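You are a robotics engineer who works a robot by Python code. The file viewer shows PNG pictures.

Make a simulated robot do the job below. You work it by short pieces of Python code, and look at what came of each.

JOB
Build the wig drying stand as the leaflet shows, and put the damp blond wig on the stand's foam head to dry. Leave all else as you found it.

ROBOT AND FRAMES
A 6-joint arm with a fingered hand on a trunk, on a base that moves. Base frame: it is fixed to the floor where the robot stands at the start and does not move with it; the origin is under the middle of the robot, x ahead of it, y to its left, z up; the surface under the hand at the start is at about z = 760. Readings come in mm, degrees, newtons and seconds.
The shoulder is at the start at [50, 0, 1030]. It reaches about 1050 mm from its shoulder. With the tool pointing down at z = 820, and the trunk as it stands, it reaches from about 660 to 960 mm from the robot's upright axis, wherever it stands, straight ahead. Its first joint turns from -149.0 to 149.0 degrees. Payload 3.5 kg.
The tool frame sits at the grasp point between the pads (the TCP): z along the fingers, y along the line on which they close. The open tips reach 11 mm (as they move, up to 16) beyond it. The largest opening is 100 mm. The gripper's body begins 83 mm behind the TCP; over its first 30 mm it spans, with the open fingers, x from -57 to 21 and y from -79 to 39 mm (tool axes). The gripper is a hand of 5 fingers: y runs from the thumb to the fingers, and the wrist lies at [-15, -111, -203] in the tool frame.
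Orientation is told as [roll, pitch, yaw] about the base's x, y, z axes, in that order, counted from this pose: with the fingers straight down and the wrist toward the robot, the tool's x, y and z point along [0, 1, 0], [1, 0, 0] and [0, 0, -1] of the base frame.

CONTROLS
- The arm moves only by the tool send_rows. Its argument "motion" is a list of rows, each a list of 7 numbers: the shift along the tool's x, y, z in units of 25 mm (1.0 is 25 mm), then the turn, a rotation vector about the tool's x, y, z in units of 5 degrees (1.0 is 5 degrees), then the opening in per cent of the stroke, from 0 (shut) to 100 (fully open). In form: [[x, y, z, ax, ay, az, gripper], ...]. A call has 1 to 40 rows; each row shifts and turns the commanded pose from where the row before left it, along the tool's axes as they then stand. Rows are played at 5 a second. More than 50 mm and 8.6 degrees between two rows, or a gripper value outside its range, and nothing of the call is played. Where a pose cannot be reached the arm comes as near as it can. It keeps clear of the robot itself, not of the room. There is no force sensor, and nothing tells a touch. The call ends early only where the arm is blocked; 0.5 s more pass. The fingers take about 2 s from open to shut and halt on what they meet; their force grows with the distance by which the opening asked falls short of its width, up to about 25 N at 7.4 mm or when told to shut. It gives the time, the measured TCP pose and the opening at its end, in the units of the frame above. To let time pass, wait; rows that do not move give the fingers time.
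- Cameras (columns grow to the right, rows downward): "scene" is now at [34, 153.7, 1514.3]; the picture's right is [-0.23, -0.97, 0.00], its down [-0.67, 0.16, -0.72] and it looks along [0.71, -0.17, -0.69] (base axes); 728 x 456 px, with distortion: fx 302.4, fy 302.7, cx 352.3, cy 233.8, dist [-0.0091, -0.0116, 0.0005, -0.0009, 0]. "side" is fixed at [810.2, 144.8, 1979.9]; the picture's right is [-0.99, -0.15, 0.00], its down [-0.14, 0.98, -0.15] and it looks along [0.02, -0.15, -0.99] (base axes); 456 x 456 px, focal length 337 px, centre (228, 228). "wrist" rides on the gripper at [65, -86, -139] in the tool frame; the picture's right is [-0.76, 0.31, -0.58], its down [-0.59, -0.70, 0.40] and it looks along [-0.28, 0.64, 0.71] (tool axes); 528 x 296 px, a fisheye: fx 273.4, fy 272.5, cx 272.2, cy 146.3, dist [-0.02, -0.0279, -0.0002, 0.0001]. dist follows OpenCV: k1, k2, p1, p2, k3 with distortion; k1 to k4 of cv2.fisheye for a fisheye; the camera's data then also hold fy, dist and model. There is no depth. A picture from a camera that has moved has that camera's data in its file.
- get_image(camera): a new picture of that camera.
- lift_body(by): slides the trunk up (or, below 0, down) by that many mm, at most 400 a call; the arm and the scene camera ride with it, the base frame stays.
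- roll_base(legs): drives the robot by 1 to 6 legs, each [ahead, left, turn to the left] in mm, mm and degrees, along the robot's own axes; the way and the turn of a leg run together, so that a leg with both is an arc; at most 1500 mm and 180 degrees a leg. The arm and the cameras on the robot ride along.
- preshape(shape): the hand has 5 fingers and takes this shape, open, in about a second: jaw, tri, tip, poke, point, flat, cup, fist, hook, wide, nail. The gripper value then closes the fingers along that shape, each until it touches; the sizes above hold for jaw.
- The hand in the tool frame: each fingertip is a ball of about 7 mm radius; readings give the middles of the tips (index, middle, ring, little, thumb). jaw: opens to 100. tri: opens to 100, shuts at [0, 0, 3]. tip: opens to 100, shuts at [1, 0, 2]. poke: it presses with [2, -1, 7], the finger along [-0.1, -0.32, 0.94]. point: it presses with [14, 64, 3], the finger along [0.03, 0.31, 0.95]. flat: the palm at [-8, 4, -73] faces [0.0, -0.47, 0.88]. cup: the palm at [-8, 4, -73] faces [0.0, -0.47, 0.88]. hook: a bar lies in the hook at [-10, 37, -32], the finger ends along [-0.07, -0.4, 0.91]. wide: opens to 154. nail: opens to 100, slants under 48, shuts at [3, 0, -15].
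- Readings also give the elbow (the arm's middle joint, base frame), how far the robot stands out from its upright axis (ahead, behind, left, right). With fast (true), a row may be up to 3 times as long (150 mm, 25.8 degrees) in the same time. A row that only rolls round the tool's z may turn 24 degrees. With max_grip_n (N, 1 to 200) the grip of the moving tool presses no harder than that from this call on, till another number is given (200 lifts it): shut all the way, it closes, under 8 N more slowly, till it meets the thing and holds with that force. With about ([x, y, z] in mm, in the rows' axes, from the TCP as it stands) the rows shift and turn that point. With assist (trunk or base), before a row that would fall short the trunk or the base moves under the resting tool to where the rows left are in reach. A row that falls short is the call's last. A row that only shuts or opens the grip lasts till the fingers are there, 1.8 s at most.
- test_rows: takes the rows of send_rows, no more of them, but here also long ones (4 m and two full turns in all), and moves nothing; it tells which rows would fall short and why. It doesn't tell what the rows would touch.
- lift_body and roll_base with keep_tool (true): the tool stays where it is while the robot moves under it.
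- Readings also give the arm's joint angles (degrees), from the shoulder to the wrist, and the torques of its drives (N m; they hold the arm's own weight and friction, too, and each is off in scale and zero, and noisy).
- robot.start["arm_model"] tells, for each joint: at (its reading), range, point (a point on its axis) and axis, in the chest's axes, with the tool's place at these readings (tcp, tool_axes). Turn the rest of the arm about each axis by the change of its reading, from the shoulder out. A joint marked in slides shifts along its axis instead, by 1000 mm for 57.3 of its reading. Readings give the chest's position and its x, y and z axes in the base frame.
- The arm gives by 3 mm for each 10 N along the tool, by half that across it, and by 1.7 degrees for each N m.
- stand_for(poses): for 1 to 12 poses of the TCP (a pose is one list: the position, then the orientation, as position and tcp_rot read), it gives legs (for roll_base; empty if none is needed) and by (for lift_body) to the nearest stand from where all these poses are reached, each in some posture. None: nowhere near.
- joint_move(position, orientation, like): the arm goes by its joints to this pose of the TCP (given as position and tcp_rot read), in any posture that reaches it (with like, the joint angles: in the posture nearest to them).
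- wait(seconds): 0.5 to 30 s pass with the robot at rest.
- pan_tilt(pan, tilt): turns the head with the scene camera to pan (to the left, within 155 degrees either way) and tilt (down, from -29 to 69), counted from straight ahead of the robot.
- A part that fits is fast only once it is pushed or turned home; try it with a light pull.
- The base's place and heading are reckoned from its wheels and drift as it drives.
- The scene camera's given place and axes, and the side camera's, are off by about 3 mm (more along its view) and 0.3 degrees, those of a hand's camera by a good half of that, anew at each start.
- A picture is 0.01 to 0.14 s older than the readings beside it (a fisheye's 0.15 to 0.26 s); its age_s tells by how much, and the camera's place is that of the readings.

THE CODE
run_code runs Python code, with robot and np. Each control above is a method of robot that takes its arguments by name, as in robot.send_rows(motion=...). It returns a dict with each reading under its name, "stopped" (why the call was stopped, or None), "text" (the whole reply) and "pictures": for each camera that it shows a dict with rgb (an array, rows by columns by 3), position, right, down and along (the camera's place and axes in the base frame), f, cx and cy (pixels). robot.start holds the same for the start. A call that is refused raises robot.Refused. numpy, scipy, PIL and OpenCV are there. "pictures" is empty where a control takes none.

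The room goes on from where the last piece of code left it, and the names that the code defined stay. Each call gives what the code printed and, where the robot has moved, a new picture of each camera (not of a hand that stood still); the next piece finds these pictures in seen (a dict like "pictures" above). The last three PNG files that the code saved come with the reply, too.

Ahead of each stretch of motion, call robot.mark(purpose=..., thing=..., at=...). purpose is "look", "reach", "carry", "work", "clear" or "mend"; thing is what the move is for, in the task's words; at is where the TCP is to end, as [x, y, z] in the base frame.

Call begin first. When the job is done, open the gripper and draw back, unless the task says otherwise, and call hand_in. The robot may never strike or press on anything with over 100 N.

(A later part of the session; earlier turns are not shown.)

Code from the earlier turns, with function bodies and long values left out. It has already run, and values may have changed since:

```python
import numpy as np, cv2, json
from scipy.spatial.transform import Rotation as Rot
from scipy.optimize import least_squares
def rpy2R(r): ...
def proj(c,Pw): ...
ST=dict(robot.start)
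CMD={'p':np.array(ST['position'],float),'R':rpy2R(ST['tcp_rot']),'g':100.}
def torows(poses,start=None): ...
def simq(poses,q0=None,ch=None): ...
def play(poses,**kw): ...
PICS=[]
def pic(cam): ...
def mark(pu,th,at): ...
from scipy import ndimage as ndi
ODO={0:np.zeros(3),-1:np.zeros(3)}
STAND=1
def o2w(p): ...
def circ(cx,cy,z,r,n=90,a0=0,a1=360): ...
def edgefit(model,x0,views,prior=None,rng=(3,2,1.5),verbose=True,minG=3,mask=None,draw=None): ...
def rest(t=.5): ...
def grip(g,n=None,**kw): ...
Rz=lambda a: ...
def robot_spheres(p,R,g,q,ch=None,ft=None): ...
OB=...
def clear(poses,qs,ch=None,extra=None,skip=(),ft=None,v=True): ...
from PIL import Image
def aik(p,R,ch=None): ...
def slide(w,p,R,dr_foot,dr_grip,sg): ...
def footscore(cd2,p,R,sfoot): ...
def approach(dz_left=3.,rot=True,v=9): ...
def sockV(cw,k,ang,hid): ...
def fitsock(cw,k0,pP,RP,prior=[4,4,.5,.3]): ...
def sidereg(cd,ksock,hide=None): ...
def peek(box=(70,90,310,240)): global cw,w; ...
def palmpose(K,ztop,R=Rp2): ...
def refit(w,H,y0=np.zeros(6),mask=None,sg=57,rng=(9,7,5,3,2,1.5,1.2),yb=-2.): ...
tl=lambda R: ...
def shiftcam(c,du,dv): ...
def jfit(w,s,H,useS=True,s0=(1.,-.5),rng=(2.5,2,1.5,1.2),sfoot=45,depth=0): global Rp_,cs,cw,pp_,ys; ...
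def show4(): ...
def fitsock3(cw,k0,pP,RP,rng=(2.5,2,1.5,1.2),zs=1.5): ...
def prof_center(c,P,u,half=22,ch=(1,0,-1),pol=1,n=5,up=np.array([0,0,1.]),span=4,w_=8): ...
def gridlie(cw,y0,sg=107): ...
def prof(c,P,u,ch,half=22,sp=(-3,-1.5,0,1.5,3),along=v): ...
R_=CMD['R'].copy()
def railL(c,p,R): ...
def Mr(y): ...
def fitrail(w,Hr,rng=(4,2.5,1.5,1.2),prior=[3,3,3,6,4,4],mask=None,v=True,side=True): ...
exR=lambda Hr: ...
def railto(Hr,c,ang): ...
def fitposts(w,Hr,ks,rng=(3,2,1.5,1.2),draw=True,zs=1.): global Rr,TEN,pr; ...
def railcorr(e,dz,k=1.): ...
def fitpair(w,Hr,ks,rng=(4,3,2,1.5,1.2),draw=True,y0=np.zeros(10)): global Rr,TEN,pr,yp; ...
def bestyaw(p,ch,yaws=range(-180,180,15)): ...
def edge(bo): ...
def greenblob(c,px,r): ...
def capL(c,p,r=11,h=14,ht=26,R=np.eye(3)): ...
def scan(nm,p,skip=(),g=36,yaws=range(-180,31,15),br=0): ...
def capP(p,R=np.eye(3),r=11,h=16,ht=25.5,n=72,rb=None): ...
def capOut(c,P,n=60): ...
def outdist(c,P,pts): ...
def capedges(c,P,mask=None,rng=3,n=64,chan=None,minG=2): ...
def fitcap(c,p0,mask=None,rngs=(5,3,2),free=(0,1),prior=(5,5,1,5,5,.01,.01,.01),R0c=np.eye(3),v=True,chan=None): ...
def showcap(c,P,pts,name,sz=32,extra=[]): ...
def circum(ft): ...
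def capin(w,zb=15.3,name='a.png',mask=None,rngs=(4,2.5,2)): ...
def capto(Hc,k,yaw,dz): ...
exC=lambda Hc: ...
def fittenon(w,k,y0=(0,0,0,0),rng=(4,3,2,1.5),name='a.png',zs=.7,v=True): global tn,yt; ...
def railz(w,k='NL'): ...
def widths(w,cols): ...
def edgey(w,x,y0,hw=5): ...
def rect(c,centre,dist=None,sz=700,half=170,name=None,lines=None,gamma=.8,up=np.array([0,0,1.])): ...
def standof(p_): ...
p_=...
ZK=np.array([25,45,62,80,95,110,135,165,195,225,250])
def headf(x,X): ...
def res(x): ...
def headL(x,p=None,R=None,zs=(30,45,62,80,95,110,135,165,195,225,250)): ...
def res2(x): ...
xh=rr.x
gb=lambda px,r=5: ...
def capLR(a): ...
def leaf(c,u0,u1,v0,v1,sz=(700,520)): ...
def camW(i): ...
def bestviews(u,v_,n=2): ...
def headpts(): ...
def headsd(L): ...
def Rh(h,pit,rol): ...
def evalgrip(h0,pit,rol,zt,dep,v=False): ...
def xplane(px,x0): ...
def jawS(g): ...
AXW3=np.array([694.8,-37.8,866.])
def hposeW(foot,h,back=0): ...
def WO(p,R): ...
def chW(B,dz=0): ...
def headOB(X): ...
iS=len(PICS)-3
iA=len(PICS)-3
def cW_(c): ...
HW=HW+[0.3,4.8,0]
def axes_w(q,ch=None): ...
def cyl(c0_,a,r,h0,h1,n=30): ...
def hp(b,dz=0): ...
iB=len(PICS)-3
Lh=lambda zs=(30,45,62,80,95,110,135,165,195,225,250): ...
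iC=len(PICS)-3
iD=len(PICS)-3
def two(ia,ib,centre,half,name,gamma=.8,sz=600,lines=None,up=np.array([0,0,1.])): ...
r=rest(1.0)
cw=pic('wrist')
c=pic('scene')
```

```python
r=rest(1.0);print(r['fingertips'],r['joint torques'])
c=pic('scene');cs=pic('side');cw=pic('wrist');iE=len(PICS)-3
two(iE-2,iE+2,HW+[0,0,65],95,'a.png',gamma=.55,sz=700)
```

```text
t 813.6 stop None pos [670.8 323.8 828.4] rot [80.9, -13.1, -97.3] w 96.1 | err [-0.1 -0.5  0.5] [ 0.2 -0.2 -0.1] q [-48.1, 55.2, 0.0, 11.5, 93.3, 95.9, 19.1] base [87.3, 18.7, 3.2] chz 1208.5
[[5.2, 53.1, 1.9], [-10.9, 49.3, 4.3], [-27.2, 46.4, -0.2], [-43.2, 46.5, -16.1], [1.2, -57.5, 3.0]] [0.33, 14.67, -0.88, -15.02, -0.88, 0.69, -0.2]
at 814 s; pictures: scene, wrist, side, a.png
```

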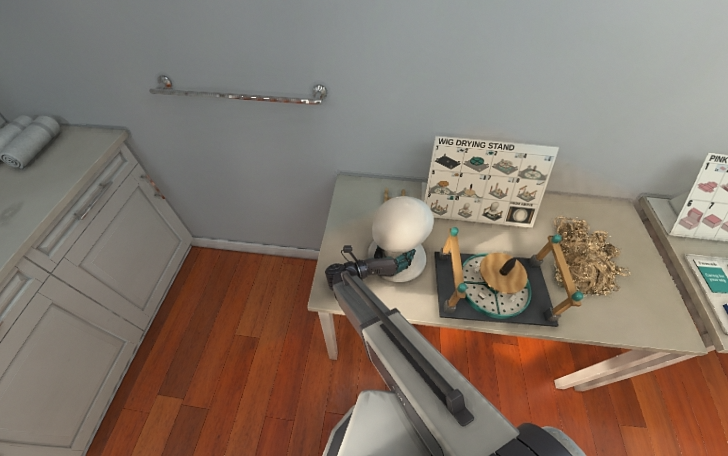

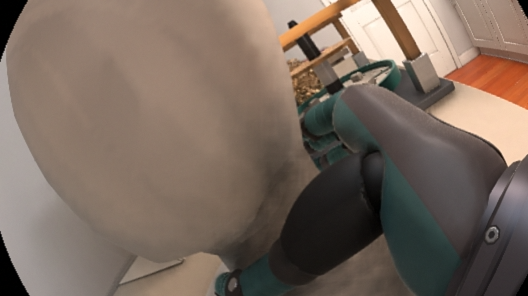

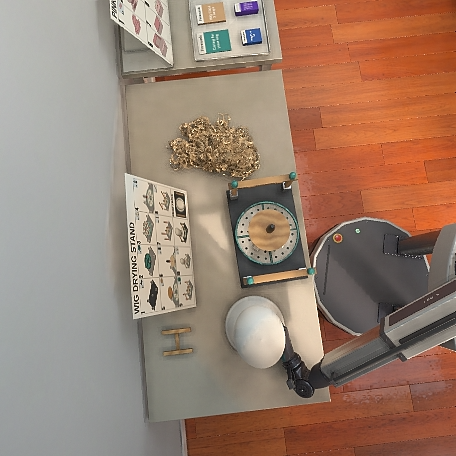

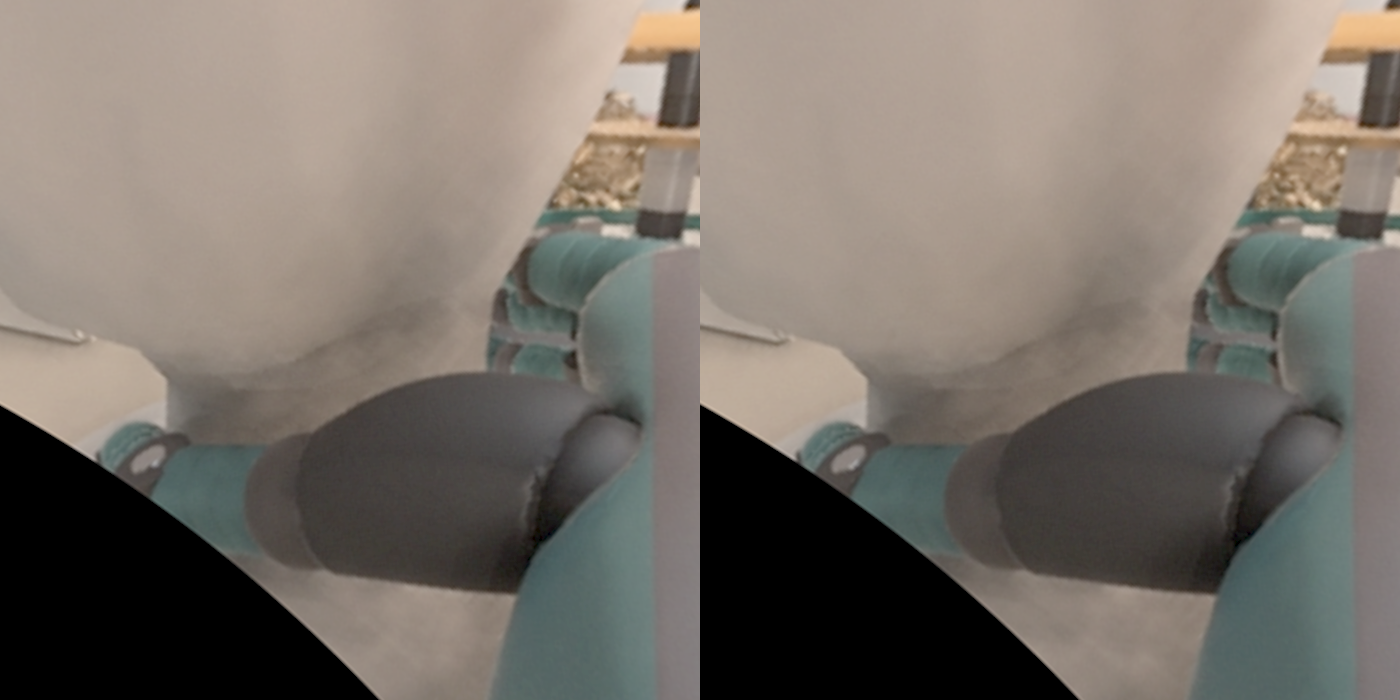

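```python
from scipy.interpolate import PchipInterpolator as PI_
ZK2=np.array([30,45,62,80,95,110,135,165,195,225,250,266.])
def shape0():
    n=len(ZK);z=np.r_[ZK,xh[3]];f=lambda v:np.sqrt(PI_(z,np.r_[v**2,0])(ZK2))
    return np.r_[xh[3],f(xh[4:4+n]),f(xh[4+n:4+2*n]),f(xh[4+2*n:]),103.,13.]
def surf(s,zz,th):
    n=len(ZK2);z=np.r_[ZK2,s[0]];zz=np.asarray(zz,float);zc=zz*(s[0]-30)+30
    f=lambda v:np.sqrt(np.clip(PI_(z,np.r_[v**2,0])(zc),0,None));fr,bk,b=f(s[1:1+n]),f(s[1+n:1+2*n]),f(s[1+2*n:1+3*n])
    return np.stack([(fr-bk)/2+(fr+bk)/2*np.cos(th),b*np.sin(th),zc+0*th],-1)
UU=np.sin(np.linspace(0,1,70)*np.pi/2)*.9995;TH=np.linspace(0,2*np.pi,121)[:-1]
def hpts(s,prm):
    """prm rows: (kind,u,th): kind 0 skull, 1 rim top, 2 rim bottom"""
    P=surf(s,prm[:,1],prm[:,2]);k=prm[:,0]>0
    P[k]=np.c_[s[-2]*np.cos(prm[k,2]),s[-2]*np.sin(prm[k,2]),np.where(prm[k,0]==1,s[-1],0)];return P
def sil(s,p,R,c,occ=None):
    U,T=np.meshgrid(UU,TH,indexing='ij');prm=np.r_[np.c_[0*U.ravel(),U.ravel(),T.ravel()],np.c_[np.ones(120),np.zeros(120),TH],np.c_[2*np.ones(120),np.zeros(120),TH]]
    X=p+hpts(s,prm)@R.T;q=proj(c,X);H,Wd=c['rgb'].shape[:2];K=4
    def fill(rings):
        m=np.zeros((H*K+800,Wd*K+800),np.uint8)
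        for a,b in zip(rings[:-1],rings[1:]):
            pts=((np.r_[a,b]+.5)*K-.5+400);cv2.fillConvexPoly(m,cv2.convexHull(np.round(pts*16).astype(np.int32)),1,shift=4)
        return m
    rg=q[:70*120].reshape(70,120,2);m1=fill(list(rg));m2=fill([q[-240:-120],q[-120:]]);out=[]
    for m,sel,mo in((m1,prm[:,0]==0,None),(m2,prm[:,0]>0,m1)):
        cs_=max(cv2.findContours(m,cv2.RETR_EXTERNAL,cv2.CHAIN_APPROX_NONE)[0],key=len)[:,0].astype(float)
        sm=ndi.gaussian_filter1d(cs_,8,axis=0,mode='wrap');d=np.roll(sm,-3,0)-np.roll(sm,3,0);d/=np.linalg.norm(d,axis=1)[:,None];nn=np.c_[-d[:,1],d[:,0]]
        cc=(cs_-400+.5)/K-.5;ii=np.where(sel)[0];qq=q[ii];mod=None if mo is None else cv2.dilate(mo,np.ones((13,13),np.uint8))
        for j in range(0,len(cc),3*K):
            if not(3<cc[j,0]<Wd-4 and 3<cc[j,1]<H-4):continue
            if mod is not None and mod[int(cs_[j,1]),int(cs_[j,0])]:continue
            if occ is not None and occ[int(cc[j,1]),int(cc[j,0])]:continue
            dd=qq-cc[j];t_=np.abs(dd@d[j]);ok=(t_<2.5)&(np.abs(dd@nn[j])<2)
            if not ok.any():continue
            k=ii[ok][np.argmax((dd@nn[j])[ok]-.05*t_[ok])];out.append((*prm[k],*nn[j]))
    return np.array(out)
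def occl(c):
    im=c['rgb'].astype(float);m=np.zeros(im.shape[:2],np.uint8)
    if c['cam']=='wrist':
        cv2.fillPoly(m,[np.array([(205,296),(212,272),(235,268),(262,250),(283,212),(300,190),(298,100),(345,75),(528,130),(528,296)])],1);m[im.max(2)<15]=1
    else:
        st=c['st'];S=robot_spheres(np.array(st['position']),rpy2R(st['tcp_rot']),90,np.array(st['joint angles']));X=o2w(S[:,:3]);q=proj(c,X);D=np.linalg.norm(X-c['position'],axis=1)
        for qq,r_,d_ in zip(q,S[:,3],D):
            if np.isfinite(qq).all() and np.abs(qq).max()<3000:cv2.circle(m,(int(qq[0]),int(qq[1])),int(r_*c['f']/d_+2),1,-1)
    return cv2.dilate(m,np.ones((3,3),np.uint8))
def edges(c,q,nn,R_,minG=3):
    img=ndi.gaussian_filter(c['rgb'].astype(float),(.5,.5,0));s=np.arange(-R_-.5,R_+.51,.25);XY=q[:,None]+s[None,:,None]*nn[:,None]
    pr=np.stack([ndi.map_coordinates(img[...,k],[XY[...,1],XY[...,0]],order=3,prefilter=False,mode='nearest') for k in range(3)],-1)
    Gm=np.linalg.norm(pr[:,4:]-pr[:,:-4],axis=2)/1.73;ss=s[2:-2];k=Gm.argmax(1);ok=(k>0)&(k<len(ss)-1)&(Gm.max(1)>minG);k=np.clip(k,1,len(ss)-2);i=np.arange(len(q))
    den=Gm[i,k-1]-2*Gm[i,k]+Gm[i,k+1];o=ss[k]+.125*(Gm[i,k-1]-Gm[i,k+1])/np.where(den<0,den,-1e9)
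    return q+o[:,None]*nn,ok
def hfit(cams,p,R,s,free_shape=False,pri=(8,8,8,4,4,5),rng=(4,2.5,1.5),sp=2.5,v=True):
    x=np.zeros(6+(len(s) if free_shape else 0));oc=[occl(c) for c in cams];pri=np.array(pri,float)
    def un(x):return p+x[:3],Rot.from_rotvec(np.radians(x[3:6])).as_matrix()@R,(s+x[6:] if free_shape else s)
    for R_ in rng:
        p_,R__,s_=un(x);tg=[]
        for c,o_ in zip(cams,oc):
            S=sil(s_,p_,R__,c,o_);q=proj(c,p_+hpts(s_,S[:,:3])@R__.T);e,ok=edges(c,q,S[:,3:],R_*(2 if c['cam']=='wrist' else 1));tg.append((S[ok],e[ok]))
        def f(x):
            p_,R__,s_=un(x);r=[((proj(c,p_+hpts(s_,S[:,:3])@R__.T)-e)*S[:,3:]).sum(1)/(1.5 if c['cam']=='wrist' else .35) for c,(S,e) in zip(cams,tg)]
            return np.r_[np.concatenate(r),x[:6]/pri,x[6:]/sp]
        r=least_squares(f,x,loss='soft_l1',diff_step=None,x_scale=1.);x=r.x
    if v:print('hfit',x[:6].round(2),'sd',np.sqrt(np.diag(np.linalg.pinv(r.jac.T@r.jac)))[:6].round(2),[len(t[0]) for t in tg],'med',np.median(np.abs(r.fun)).round(2))
    return un(x)
def hshow(cams,p,R,s,name,half=190,sz=520):
    W=Image.new('RGB',(sz*len(cams),sz))
    for k,c in enumerate(cams):
        S=sil(s,p,R,c);X=p+hpts(s,S[:,:3])@R.T;L=[np.array([x_,x_+[.5,.5,.5]]) for x_ in X]
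        W.paste(rect(c,p+R@[0,0,120.],sz=sz,half=half,lines=L,up=np.array([1.,0,0]) if c['cam']=='side' else np.array([0,0,1.])),(k*sz,0))
    W.save(name)
s0=shape0();cams=[cW_(PICS[i]) for i in (iS+1,iS+2,iA,iA+1,iA+2,iB,iB+1,iB+2,iC,iC+1,iC+2)]
import time;t_=time.time()
pH,RH,sH=hfit(cams,HW,Rz(xh[2]),s0,True,pri=(5,5,.01,.01,.01,4));print(time.time()-t_)
print(pH,np.degrees(np.arctan2(RH[1,0],RH[0,0])),sH.round(1))
hshow(cams[2:5],pH,RH,sH,'a.png');hshow(cams[-3:],pH,RH,sH,'b.png')
```

```text
hfit [-0.8 -1.1  0.   0.  -0.  -2.9] sd [0.1 0.2 0.  0.  0.  0.4] [82, 34, 83, 85, 201, 66, 67, 166, 58, 64, 109] med 0.62
42.61118960380554
[687.6 289.5 761.4] 101.19616569482459 [275.9  48.2  50.2  48.1  59.8  82.3  89.7  95.3  96.7  92.5  84.8  67.4  40.6  52.6  46.3  42.3  44.5  55.5  61.9  69.5  80.9  83.7  83.1  68.9  40.6  42.2
  44.6  42.2  43.2  48.   53.8  65.1  70.2  74.6  68.9  53.8  33.7 101.7  11.2]
at 814 s; pictures: a.png, b.png
```

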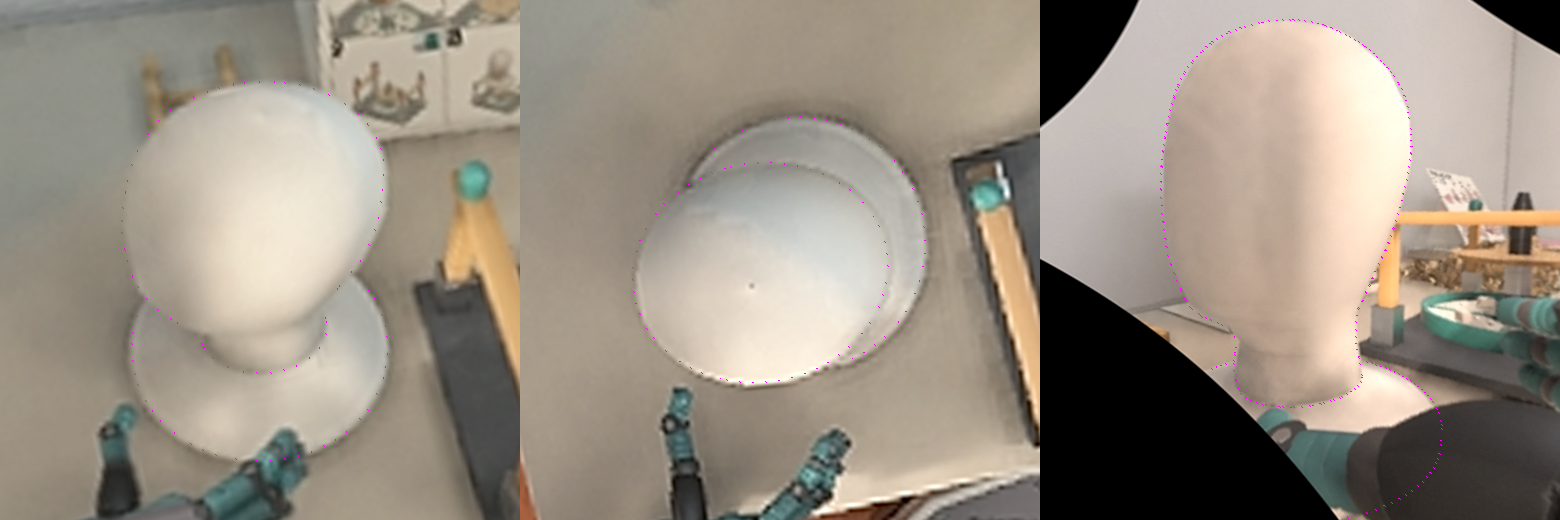

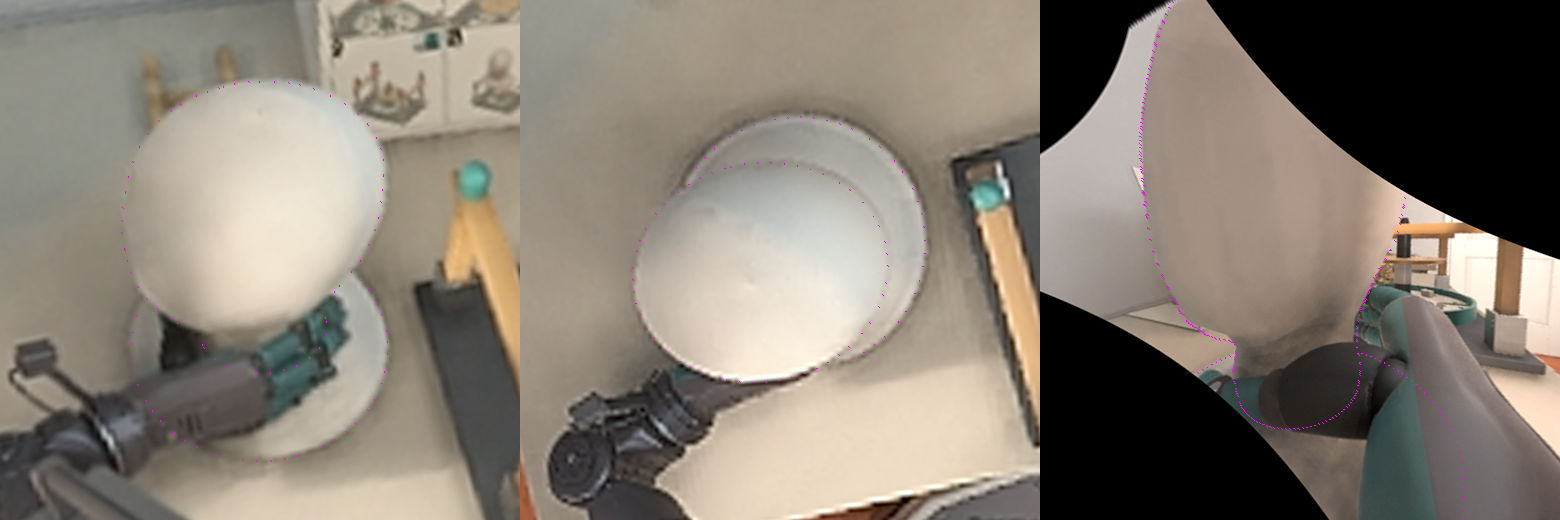

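```python
pH,RH,sH=hfit(cams[:8],pH,RH,sH,True,pri=(5,5,.01,.01,.01,4),rng=(2,1.5),sp=2)
print(pH,np.degrees(np.arctan2(RH[1,0],RH[0,0])),sH.round(1))
def tilt(R):return np.degrees(R[:2,2]).round(2),round(np.degrees(np.arctan2(R[1,0],R[0,0])),1)
for i in (iA,iB,iC,iD,iE):
    cc=[cW_(PICS[j]) for j in (i,i+1,i+2)]
    p_,R_,_=hfit(cc,pH if i<=iC else p_,RH if i<=iC else R_,sH,v=True);print(i,p_.round(1),tilt(R_))
hshow(cc,p_,R_,sH,'a.png');pE,RE=p_,R_
```

```text
hfit [-0.6 -0.1  0.   0.   0.   1.7] sd [0.1 0.2 0.  0.  0.  0.5] [81, 34, 85, 86, 202, 66, 67, 147] med 0.51
[687.1 289.4 761.4] 102.91885492216308 [275.1  49.7  51.3  48.7  59.2  81.   90.7  94.4  97.7  90.6  84.6  67.8  39.7  52.8  46.4  42.9  44.2  55.5  62.7  67.3  81.5  83.7  83.4  68.8  41.1  41.7
  43.8  41.5  42.   46.4  53.1  65.1  70.1  74.8  68.6  53.9  33.7 101.7  11.2]
hfit [-0.3  0.1 -0.1  0.1  0.1  1.4] sd [0.3 0.2 0.2 0.1 0.1 0.6] [83, 84, 202] med 0.48
316 [686.8 289.4 761.3] (array([ 0.1, -0.1]), np.float64(104.4))
hfit [ 0.2  0.1  0.5  0.1 -0.  -2.2] sd [0.3 0.2 0.2 0.1 0.1 0.6] [65, 67, 151] med 0.51
319 [687.3 289.5 761.9] (array([-0. , -0.1]), np.float64(100.7))
hfit [ 2.   0.5  1.2 -0.1 -0.3  0.5] sd [0.3 0.3 0.2 0.1 0.1 0.5] [58, 65, 121] med 0.78
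322 [689.  289.9 762.6] (array([-0.3,  0.1]), np.float64(103.4))
hfit [ 3.5  2.7 -0.3 -0.   0.1  1.8] sd [0.3 0.3 0.3 0.1 0.1 0.6] [56, 59, 105] med 0.74
325 [692.5 292.6 762.3] (array([-0.2,  0.2]), np.float64(105.3))
hfit [ 0.1 -2.1  1.2 -0.5  0.3 -2.4] sd [0.3 0.3 0.2 0.1 0.1 0.6] [58, 63, 88] med 0.65
330 [692.5 290.5 763.5] (array([0.2, 0.6]), np.float64(102.9))
at 814 s; pictures: a.png
```

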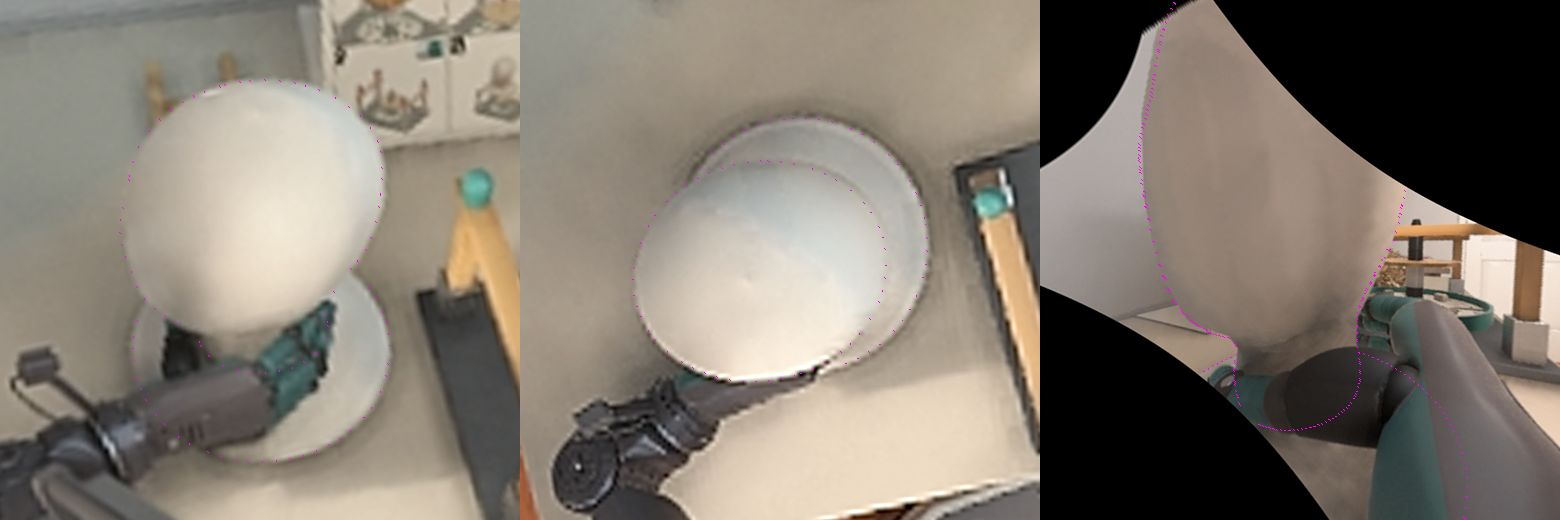

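```python
def toolW():
    return o2w(np.array(ST['position'],float)),Rz(ODO[STAND][2])@rpy2R(ST['tcp_rot'])
def inhand(p,R):
    pt,Rt=toolW();return Rt.T@(p-pt),Rt.T@R
def headnow(Hh):
    pt,Rt=toolW();return pt+Rt@Hh[0],Rt@Hh[1]
HH=inhand(pE,RE);print(HH[0])
tq0=np.array(ST['joint torques'])
mark('carry','foam head',WO(*hposeW(AXW3,76,0))[0])
r=play([(CMD['p']+[0,0,z],CMD['R'],0) for z in (3,9,16,20)]);print(r['fingertips'],r['joint torques'])
def look3():
    c=pic('scene');cs=pic('side');cw=pic('wrist');return [cW_(x) for x in (c,cs,cw)]
cc=look3();p_,R_,_=hfit(cc,*headnow(HH),sH);print(p_.round(1),tilt(R_),inhand(p_,R_)[0])
hshow(cc,p_,R_,sH,'a.png');two(iE+2,len(PICS)-1,HW+[0,0,75],95,'b.png',gamma=.55,sz=700)
```

```text
[-62.1 -14.4  12.4]
t 814.8 stop None pos [669.  324.  847.8] rot [80.7, -13.3, -97.2] w 95.9 | err [-1.9 -0.3 -0.1] [ 0.  0. -0.] q [-48.2, 56.5, 0.0, 10.8, 93.2, 96.0, 17.5] base [87.3, 18.7, 3.2] chz 1208.5
[[5.9, 52.6, 1.3], [-11.0, 50.1, 4.9], [-27.8, 48.4, 0.1], [-43.2, 46.5, -16.1], [-0.9, -57.3, 2.6]] [0.32, 14.96, -0.86, -14.69, -1.25, 0.93, -0.04]
hfit [-1.8 -1.1 -0.8 -0.5  2.5 -1.7] sd [0.3 0.3 0.2 0.1 0.1 0.7] [61, 67, 93] med 0.75
[688.7 289.5 782.1] (array([3. , 1.3]), np.float64(101.3)) [-63.5 -13.2  11.1]
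at 815 s; pictures: scene, wrist, side, a.png, b.png
```

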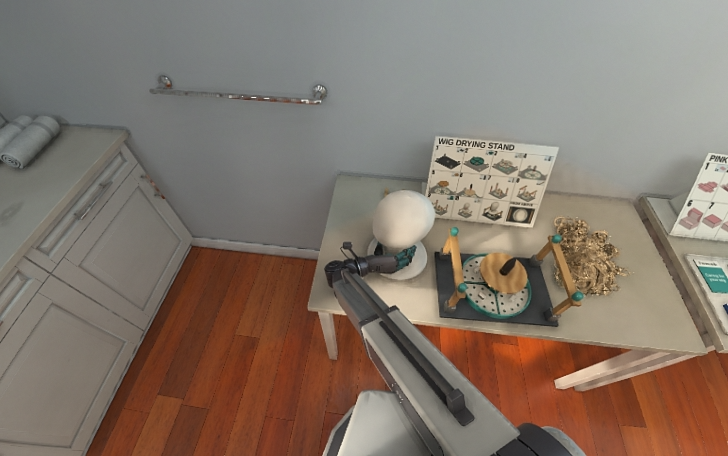

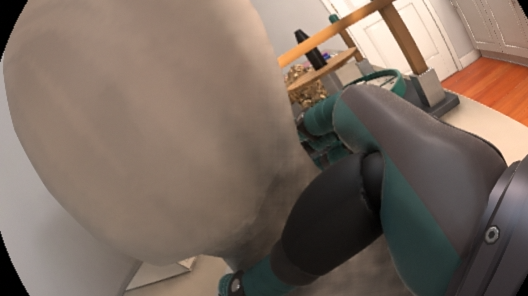

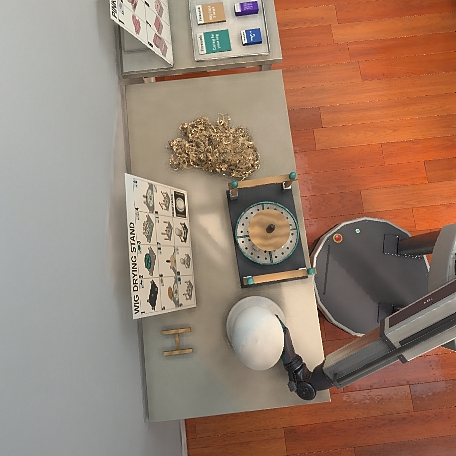

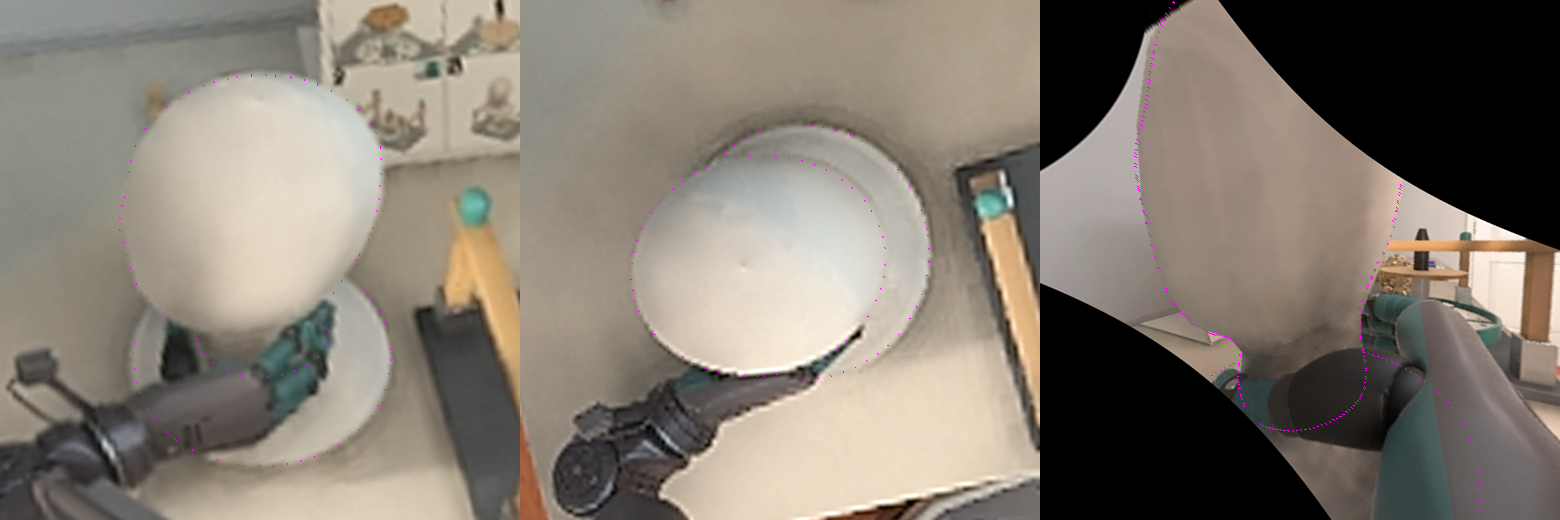

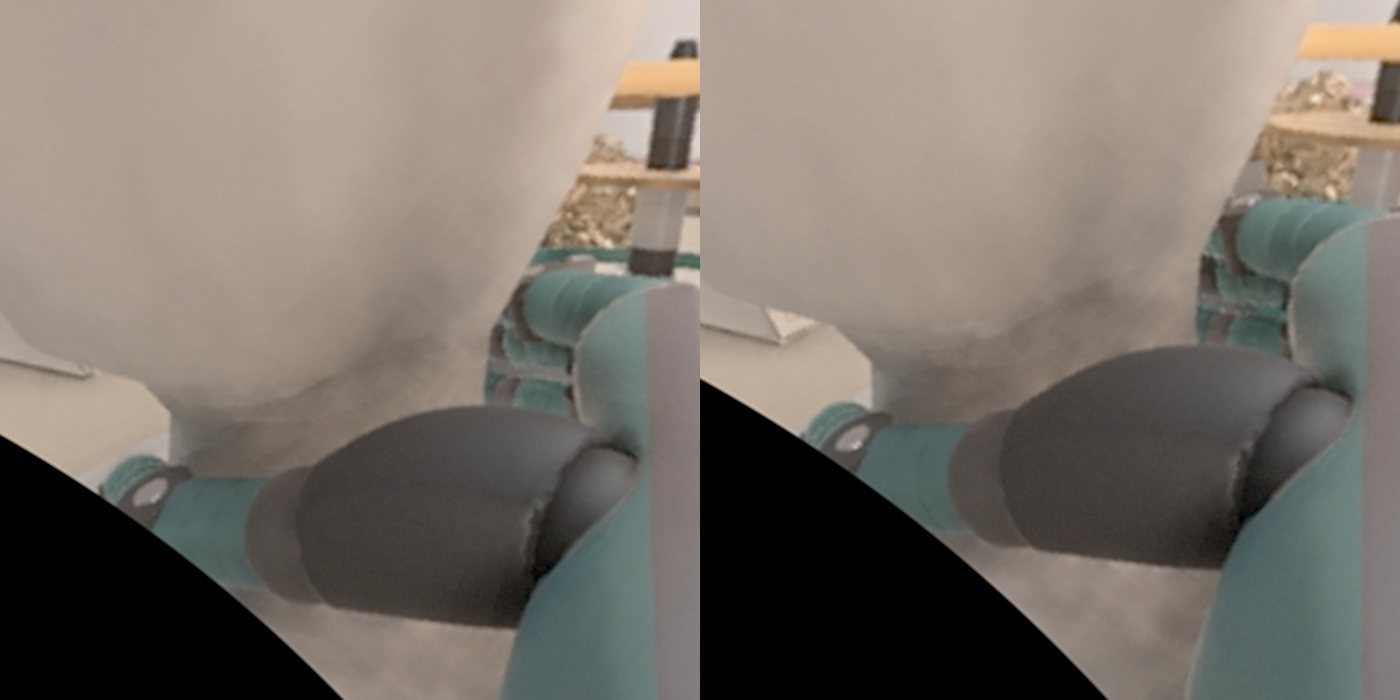

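```python
HH1=inhand(p_,R_)
r=rest(2.0);print(r['fingertips'],r['joint torques'])
cc=look3();p_,R_,_=hfit(cc,*headnow(HH1),sH);print(p_.round(1),tilt(R_),inhand(p_,R_)[0])
n=len(PICS);a=PICS[n-4]['rgb'].astype(int);b=PICS[n-1]['rgb'].astype(int)
Image.fromarray(np.clip(128+(b-a)*4,0,255).astype(np.uint8)).resize((1056,592)).save('a.png')
```

```text
t 816.8 stop None pos [669.1 324.  847.8] rot [80.8, -13.2, -97.3] w 95.9 | err [-1.8 -0.3 -0.1] [ 0.1 -0.1 -0.1] q [-48.2, 56.5, 0.0, 10.8, 93.2, 96.0, 17.5] base [87.3, 18.7, 3.2] chz 1208.5
[[5.9, 52.6, 1.3], [-11.9, 49.4, 3.9], [-27.3, 47.3, 1.6], [-43.2, 46.5, -16.1], [0.0, -58.0, 2.6]] [0.34, 15.0, -0.86, -15.02, -1.2, 0.89, -0.04]
hfit [ 0.3  0.9  1.1  0.6 -0.1  1.1] sd [0.3 0.3 0.2 0.1 0.1 0.6] [64, 65, 109] med 0.78
[689.2 290.5 783.2] (array([2.7, 0.6]), np.float64(102.2)) [-62.1 -13.9  11. ]
at 817 s; pictures: scene, wrist, side, a.png
```

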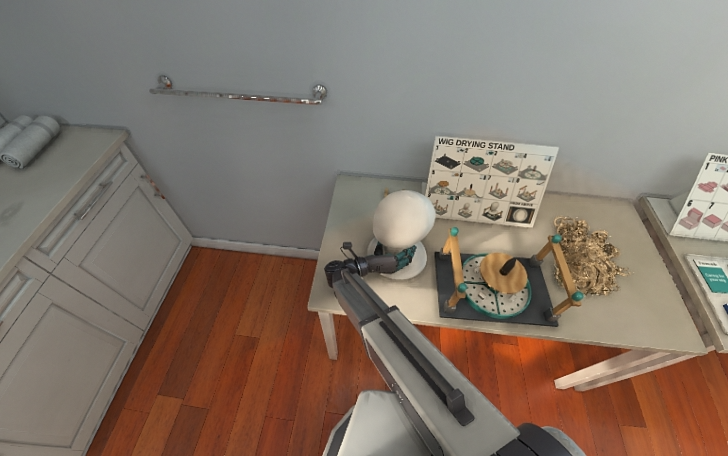

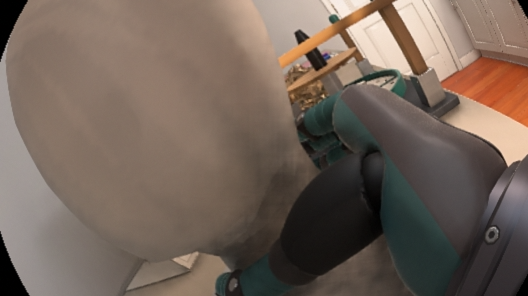

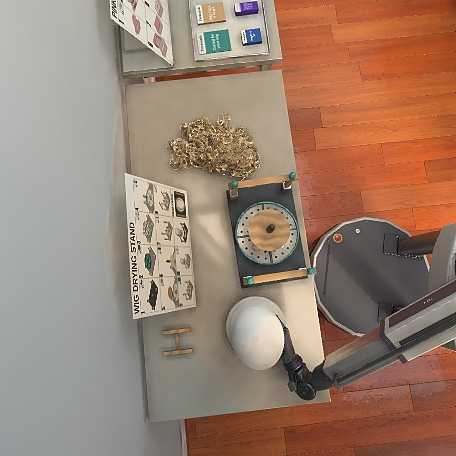

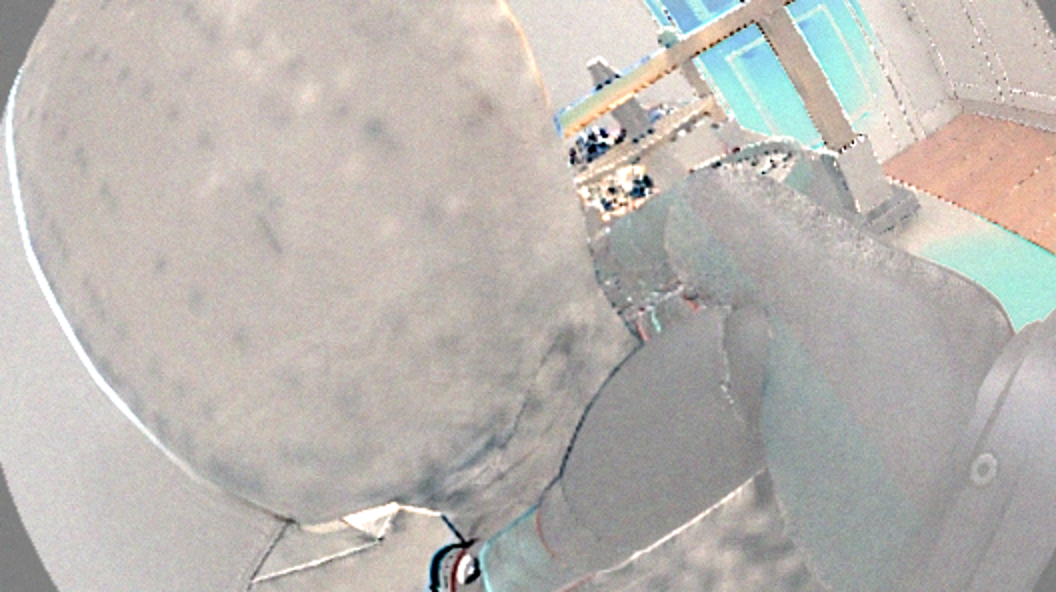

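```python
HH=inhand(p_,R_)
def tool_for(pf,face,Hh=None,Rt_=np.eye(3)):
    Hh=Hh or HH;Rw=Rt_@Rz(face)@Hh[1].T;return WO(pf-Rw@Hh[0],Rw)
def headS(Hh):
    L=np.array([(102*.88*np.cos(t),102*.88*np.sin(t),9,13) for t in np.radians(np.arange(0,360,15))]+[(0,0,20,20),(45,0,15,15),(-45,0,15,15),(0,45,15,15),(0,-45,15,15),(12,0,150,82),(4,0,200,82)])
    return np.c_[Hh[0]+L[:,:3]@Hh[1].T,L[:,3]]
OBhead=OB.pop('head',None)
for face in (186,189,191,193,195,197):
    p,R=tool_for(AXW3,face);q,m=aik(p,R)[0]
    p2,R2=tool_for(AXW3+[0,0,105],face);q2,m2=aik(p2,R2)[0]
    print(face,q.round(0),round(m),q2.round(0),round(m2),end=' ');clear([(p,R,96)],[q])
```

```text
186 [ 30.  57.   0.   3. -74.  71. 130.] 19 [ 30.  67.   0.   0. -78.  68. 141.] 5 clear {'disc': (17, 0, 20), 'spike': (25, 0, 19), 'postNR': (30, 0, 4), 'railR': (27, 0, 4), 'capNR': (31, 0, 4)}
189 [ 30.  58.   0.   4. -76.  73. 132.] 20 [ 30.  68.   0.   1. -80.  71. 142.] 11 clear {'disc': (17, 0, 20), 'spike': (25, 0, 19), 'postNR': (24, 0, 5), 'railR': (20, 0, 6), 'capNR': (26, 0, 5)}
191 [ 31.  58.   0.   4. -78.  75. 132.] 20 [ 31.  68.   0.   2. -81.  73. 143.] 16 clear {'disc': (17, 0, 20), 'spike': (25, 0, 19), 'postNR': (21, 0, 5), 'railR': (14, 0, 6), 'capNR': (22, 0, 5)}
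193 [ 31.  58.   0.   5. -79.  77. 133.] 20 [ 31.  68.   0.   2. -82.  75. 143.] 20 clear {'disc': (17, 0, 20), 'spike': (25, 0, 19), 'postNR': (15, 0, 6), 'railR': (8, 0, 6), 'capNR': (17, 0, 6)}
195 [ 31.  59.   0.   5. -80.  78. 134.] 21 [ 31.  69.   0.   2. -82.  77. 144.] 24 clear {'disc': (17, 0, 20), 'spike': (25, 0, 19), 'postNR': (10, 0, 6), 'railR': (2, 0, 6), 'capNR': (11, 0, 6)}
197 [ 31.  59.   0.   5. -81.  80. 135.] 21 [ 31.  69.   0.   3. -83.  79. 145.] 27 clear {'disc': (17, 0, 20), 'spike': (25, 0, 19), 'postNR': (4, 0, 6), 'railR': (-3, 0, 6), 'capNR': (5, 0, 6)}
at 817 s; pictures: none, as the robot has not moved
```

```python
from scipy.interpolate import CubicSpline
FACE=190.
pH0,RH0=headnow(HH)
# commanded offset: keep the first row continuous with the commanded pose
def carry(K,vmax=30,wmax=6.,qmax=10.):
    K=np.array(K,float);T=np.r_[0,np.cumsum(np.linalg.norm(np.diff(K[:,:3],axis=0),axis=1))];f=PI_(T,K);u=np.linspace(0,T[-1],200)
    t0=Rot.from_matrix(RH0@Rz(-K[0,3])).as_rotvec()
    def P(t):
        k=f(t);a=max(0,1-t/200);p,R=tool_for(k[:3],k[3],Rt_=Rot.from_rotvec(t0*a).as_matrix());return p,R,0
    pp=[P(t) for t in u];qs,e=simq(pp)
    d=np.array([max(np.linalg.norm(pp[i+1][0]-pp[i][0])/vmax,np.degrees(Rot.from_matrix(pp[i+1][1]@pp[i][1].T).magnitude())/wmax,np.abs(qs[i+1]-qs[i]).max()/qmax) for i in range(len(u)-1)])
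    d=ndi.gaussian_filter1d(d,5,mode='nearest');S=np.r_[0,np.cumsum(d)];n=int(np.ceil(S[-1]+3));wt=np.ones(n);wt[[0,-1]]=.25;wt[[1,-2]]=.5;wt[[2,-3]]=.8
    return [P(t) for t in np.interp(np.cumsum(wt)/wt.sum()*S[-1],S,u)]
f0=tilt(RH0)[1]
K=[(*pH0,f0),(700,290,880,f0),(730,272,960,f0+6),(785,200,988,125),(808,110,990,147),(775,15,985,172),(AXW3[0],AXW3[1],968,FACE)]
ps=carry(K);qs,e=simq(ps);print(len(ps),e.max());print(qs.round(0).astype(int).tolist())
clear([(p,R,96) for p,R,g in ps],qs,extra=headS(HH))
print(np.round(torows(ps[:2]),2))
t=robot.test_rows(motion=torows(ps));print(t['text'][:600])
```

```text
31 10.303506073526261
[[-48, 57, 0, 11, 93, 96, 17], [-48, 58, 0, 10, 93, 96, 16], [-48, 60, 0, 10, 93, 96, 15], [-48, 62, 0, 9, 92, 96, 13], [-47, 64, 0, 8, 91, 96, 11], [-47, 67, 0, 8, 90, 95, 9], [-45, 69, 0, 7, 89, 91, 7], [-43, 70, 0, 6, 87, 87, 6], [-40, 71, 0, 5, 84, 79, 6], [-36, 71, 0, 3, 81, 71, 7], [-31, 71, 0, 2, 77, 62, 10], [-26, 70, 0, 1, 71, 52, 14], [-21, 70, 0, 1, 63, 43, 20], [-17, 69, 0, 0, 54, 36, 27], [-13, 69, 0, 0, 45, 31, 35], [-10, 69, 0, 0, 35, 28, 44], [-8, 69, 0, 0, 26, 26, 53], [-5, 69, 0, 0, 16, 25, 62], [-3, 69, 0, 0, 5, 24, 71], [-1, 69, 0, 0, -5, 24, 81], [1, 68, 0, 0, -15, 25, 91], [3, 68, 0, 0, -26, 26, 100], [6, 69, 0, 0, -35, 29, 109], [9, 69, 0, 0, -45, 32, 117], [12, 69, 0, 0, -54, 37, 125], [16, 69, 0, 0, -63, 44, 132], [21, 69, 0, 1, -70, 52, 138], [25, 69, 0, 1, -75, 61, 140], [28, 68, 0, 1, -78, 67, 142], [30, 68, 0, 1, -79, 70, 142], [31, 68, 0, 1, -80, 72, 142]]
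clear {'table': (21, 0, 54), 'sockets': (40, 1, 48), 'plate': (41, 0, 48), 'spike': (26, 30, 56), 'postFL': (36, 6, 47), 'railL': (38, 5, 47), 'capFL': (30, 7, 45)}
[[ 0.3  0.1 -0.1 -0.   0.   0.   0. ]
 [ 0.6  0.1 -0.1 -0.   0.   0.   0. ]]
would fall short: row 14, 15, 16, 17, 18, 19, 20, 21, 22, 23, 24, 25, 26, 27, 28, 29, 30, 31 (row 14: joint 3 at its end (1 is at the shoulder); short by 6.0 mm and 1.0 degrees; another posture of the arm reaches the last pose; with assist the robot looks for a place from which the rows are in reach)
fingertips at the last pose, as now bent (base frame): [[746.0, -16.0, 1049.0], [745.0, -15.0, 1031.0], [746.0, -20.0, 1016.0], [745.0, -40.0, 1002.0], [640.0, 4.0, 1020.0]]
at 817 s; pictures: scene, wrist, side
```

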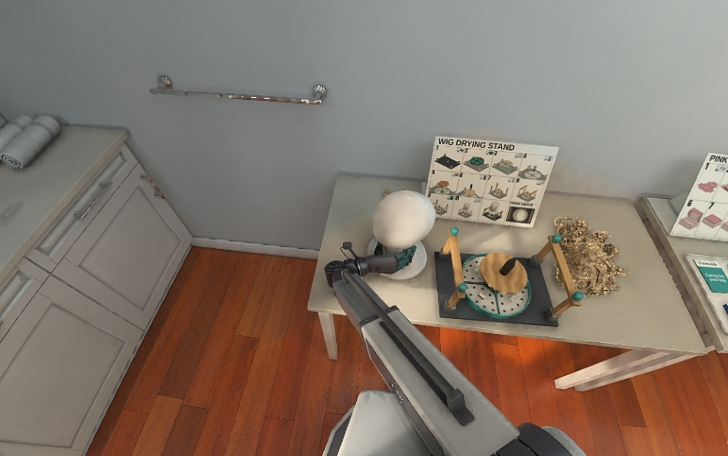

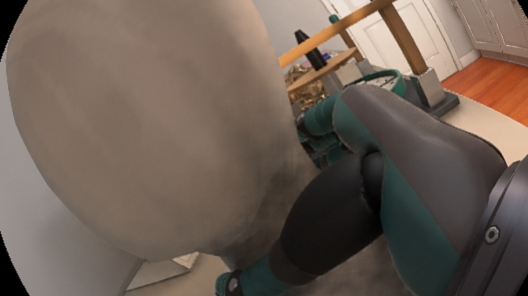

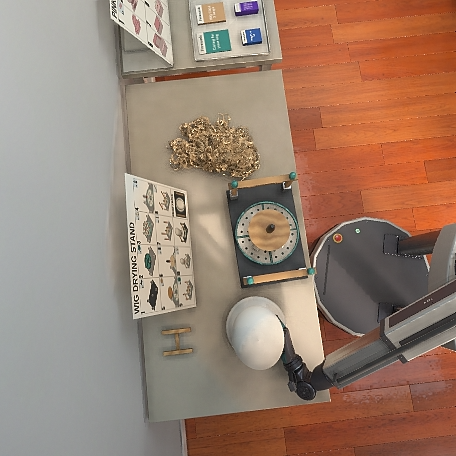

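```python
K=[(*pH0,f0),(703,290,880,f0),(740,272,960,f0+6),(808,200,986,125),(838,105,986,147),(795,5,982,172),(AXW3[0],AXW3[1],966,FACE)]
ps=carry(K,vmax=32,qmax=11);qs,e=simq(ps);print(len(ps),e.max());print(qs[:,3].round(1))
b=clear([(p,R,96) for p,R,g in ps],qs,extra=headS(HH));print(b['leaflet'],b['leaf2'])
t=robot.test_rows(motion=torows(ps));print(t['text'][:300])
```

```text
29 2.846989947806131e-11
[10.5 10.1  9.5  8.8  8.2  7.4  6.5  5.7  4.8  3.8  2.9  2.1  1.7  1.4  1.3  1.2  1.1  1.   1.   1.   1.   1.1  1.3  1.6  1.9  1.9  1.7  1.5  1.4]
clear {'table': (22, 0, 54), 'sockets': (40, 1, 48), 'plate': (41, 0, 48), 'spike': (24, 28, 56), 'postFL': (36, 5, 47), 'railL': (37, 5, 47), 'capFL': (29, 6, 46)}
(104, 12, 48) (594, 24, 42)
every row is in reach
fingertips at the last pose, as now bent (base frame): [[746.0, -16.0, 1047.0], [746.0, -15.0, 1029.0], [746.0, -20.0, 1014.0], [746.0, -40.0, 1000.0], [641.0, 4.0, 1018.0]]
at 817 s; pictures: scene, wrist, side
```

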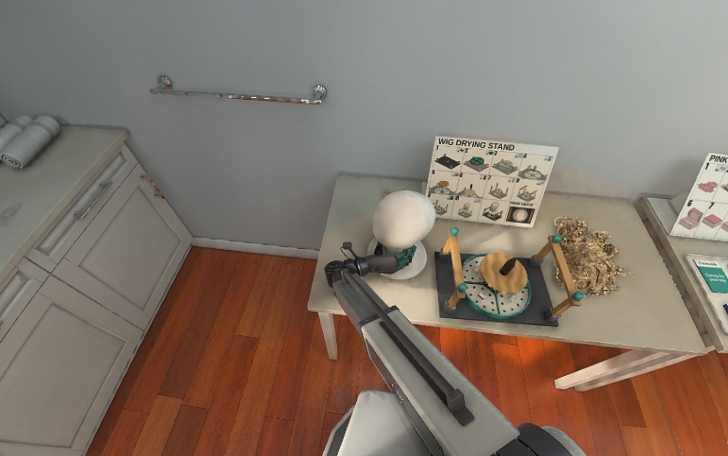

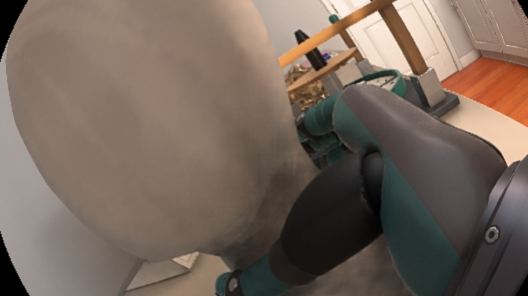

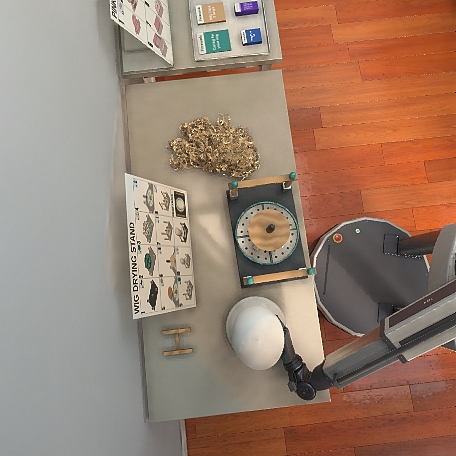

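```python
cc=look3()
for v_ in (cc[:1],cc[1:2]):
    x=edgefit(lambda x:[[(circ(x[0],x[1],866,x[2],80),0)] for _ in v_],[*AXW3[:2],69.5],v_,prior=[5,5,2])
W=Image.new('RGB',(1500,500))
Ls=[AXW3+circ(0,0,0,12,30),AXW3+circ(0,0,60,12,30),AXW3+circ(0,0,76,7,30)]
for k,c_ in enumerate(cc):W.paste(rect(c_,AXW3+[0,0,40],sz=500,half=70,lines=Ls,gamma=.5,up=np.array([1.,0,0]) if k==1 else np.array([0,0,1.])),(500*k,0))
W.save('a.png')
```

```text
fit [695.18, -36.59, 70.65] sd [0.28, 0.25, 0.2] n 73 med px 0.26
fit [694.98, -36.44, 70.15] sd [0.21, 0.21, 0.15] n 72 med px 0.16
at 817 s; pictures: a.png
```

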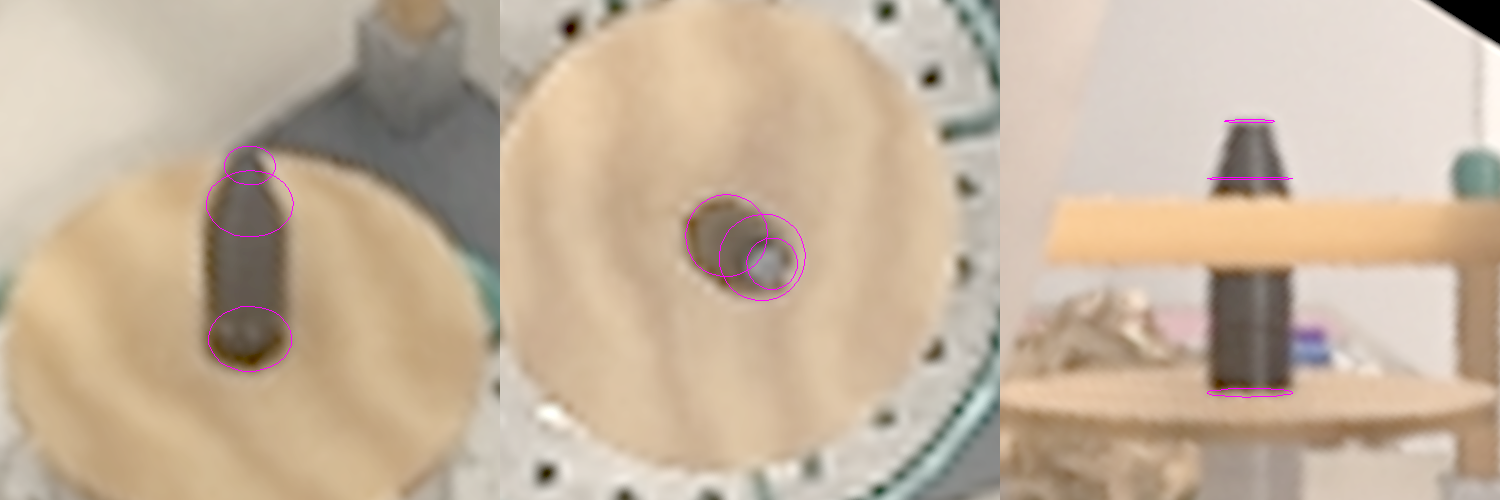

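```python
AX=np.array([695.,-36.7,866.])
K[-1]=(AX[0],AX[1],966,FACE);ps=carry(K,vmax=32,qmax=11)
mark('carry','foam head',tool_for(AX,FACE)[0])
r=play(ps);print(r['fingertips'],r['joint torques'])
cc=look3();p_,R_,_=hfit(cc,*headnow(HH),sH,rng=(5,3,2,1.5));print(p_.round(1),tilt(R_),inhand(p_,R_)[0])
hshow(cc,p_,R_,sH,'a.png')
```

```text
t 823.0 stop None pos [ 697.6   -8.3 1031.1] rot [83.3, -11.8, -10.2] w 96.5 | err [ 1.3 -1.3  0.6] [-0.   0.3 -0.1] q [30.3, 67.6, 0.0, 1.4, -80.0, 71.6, 142.3] base [87.3, 18.7, 3.2] chz 1207.7
[[5.9, 52.6, 1.3], [-11.7, 48.6, 4.3], [-27.5, 47.0, 1.2], [-42.8, 45.7, -16.5], [0.0, -58.0, 2.6]] [-0.03, 13.85, -0.84, -10.54, 1.21, 0.77, -0.09]
hfit [-1.1  2.6 -0.8 -0.3  0.3  2. ] sd [0.3 0.2 0.2 0.1 0.1 0.4] [96, 79, 84] med 0.88
[694.7 -35.6 965.8] (array([0.6, 0.4]), np.float64(-168.1)) [-62.3 -15.7  13.3]
at 823 s; pictures: scene, wrist, side, a.png
```

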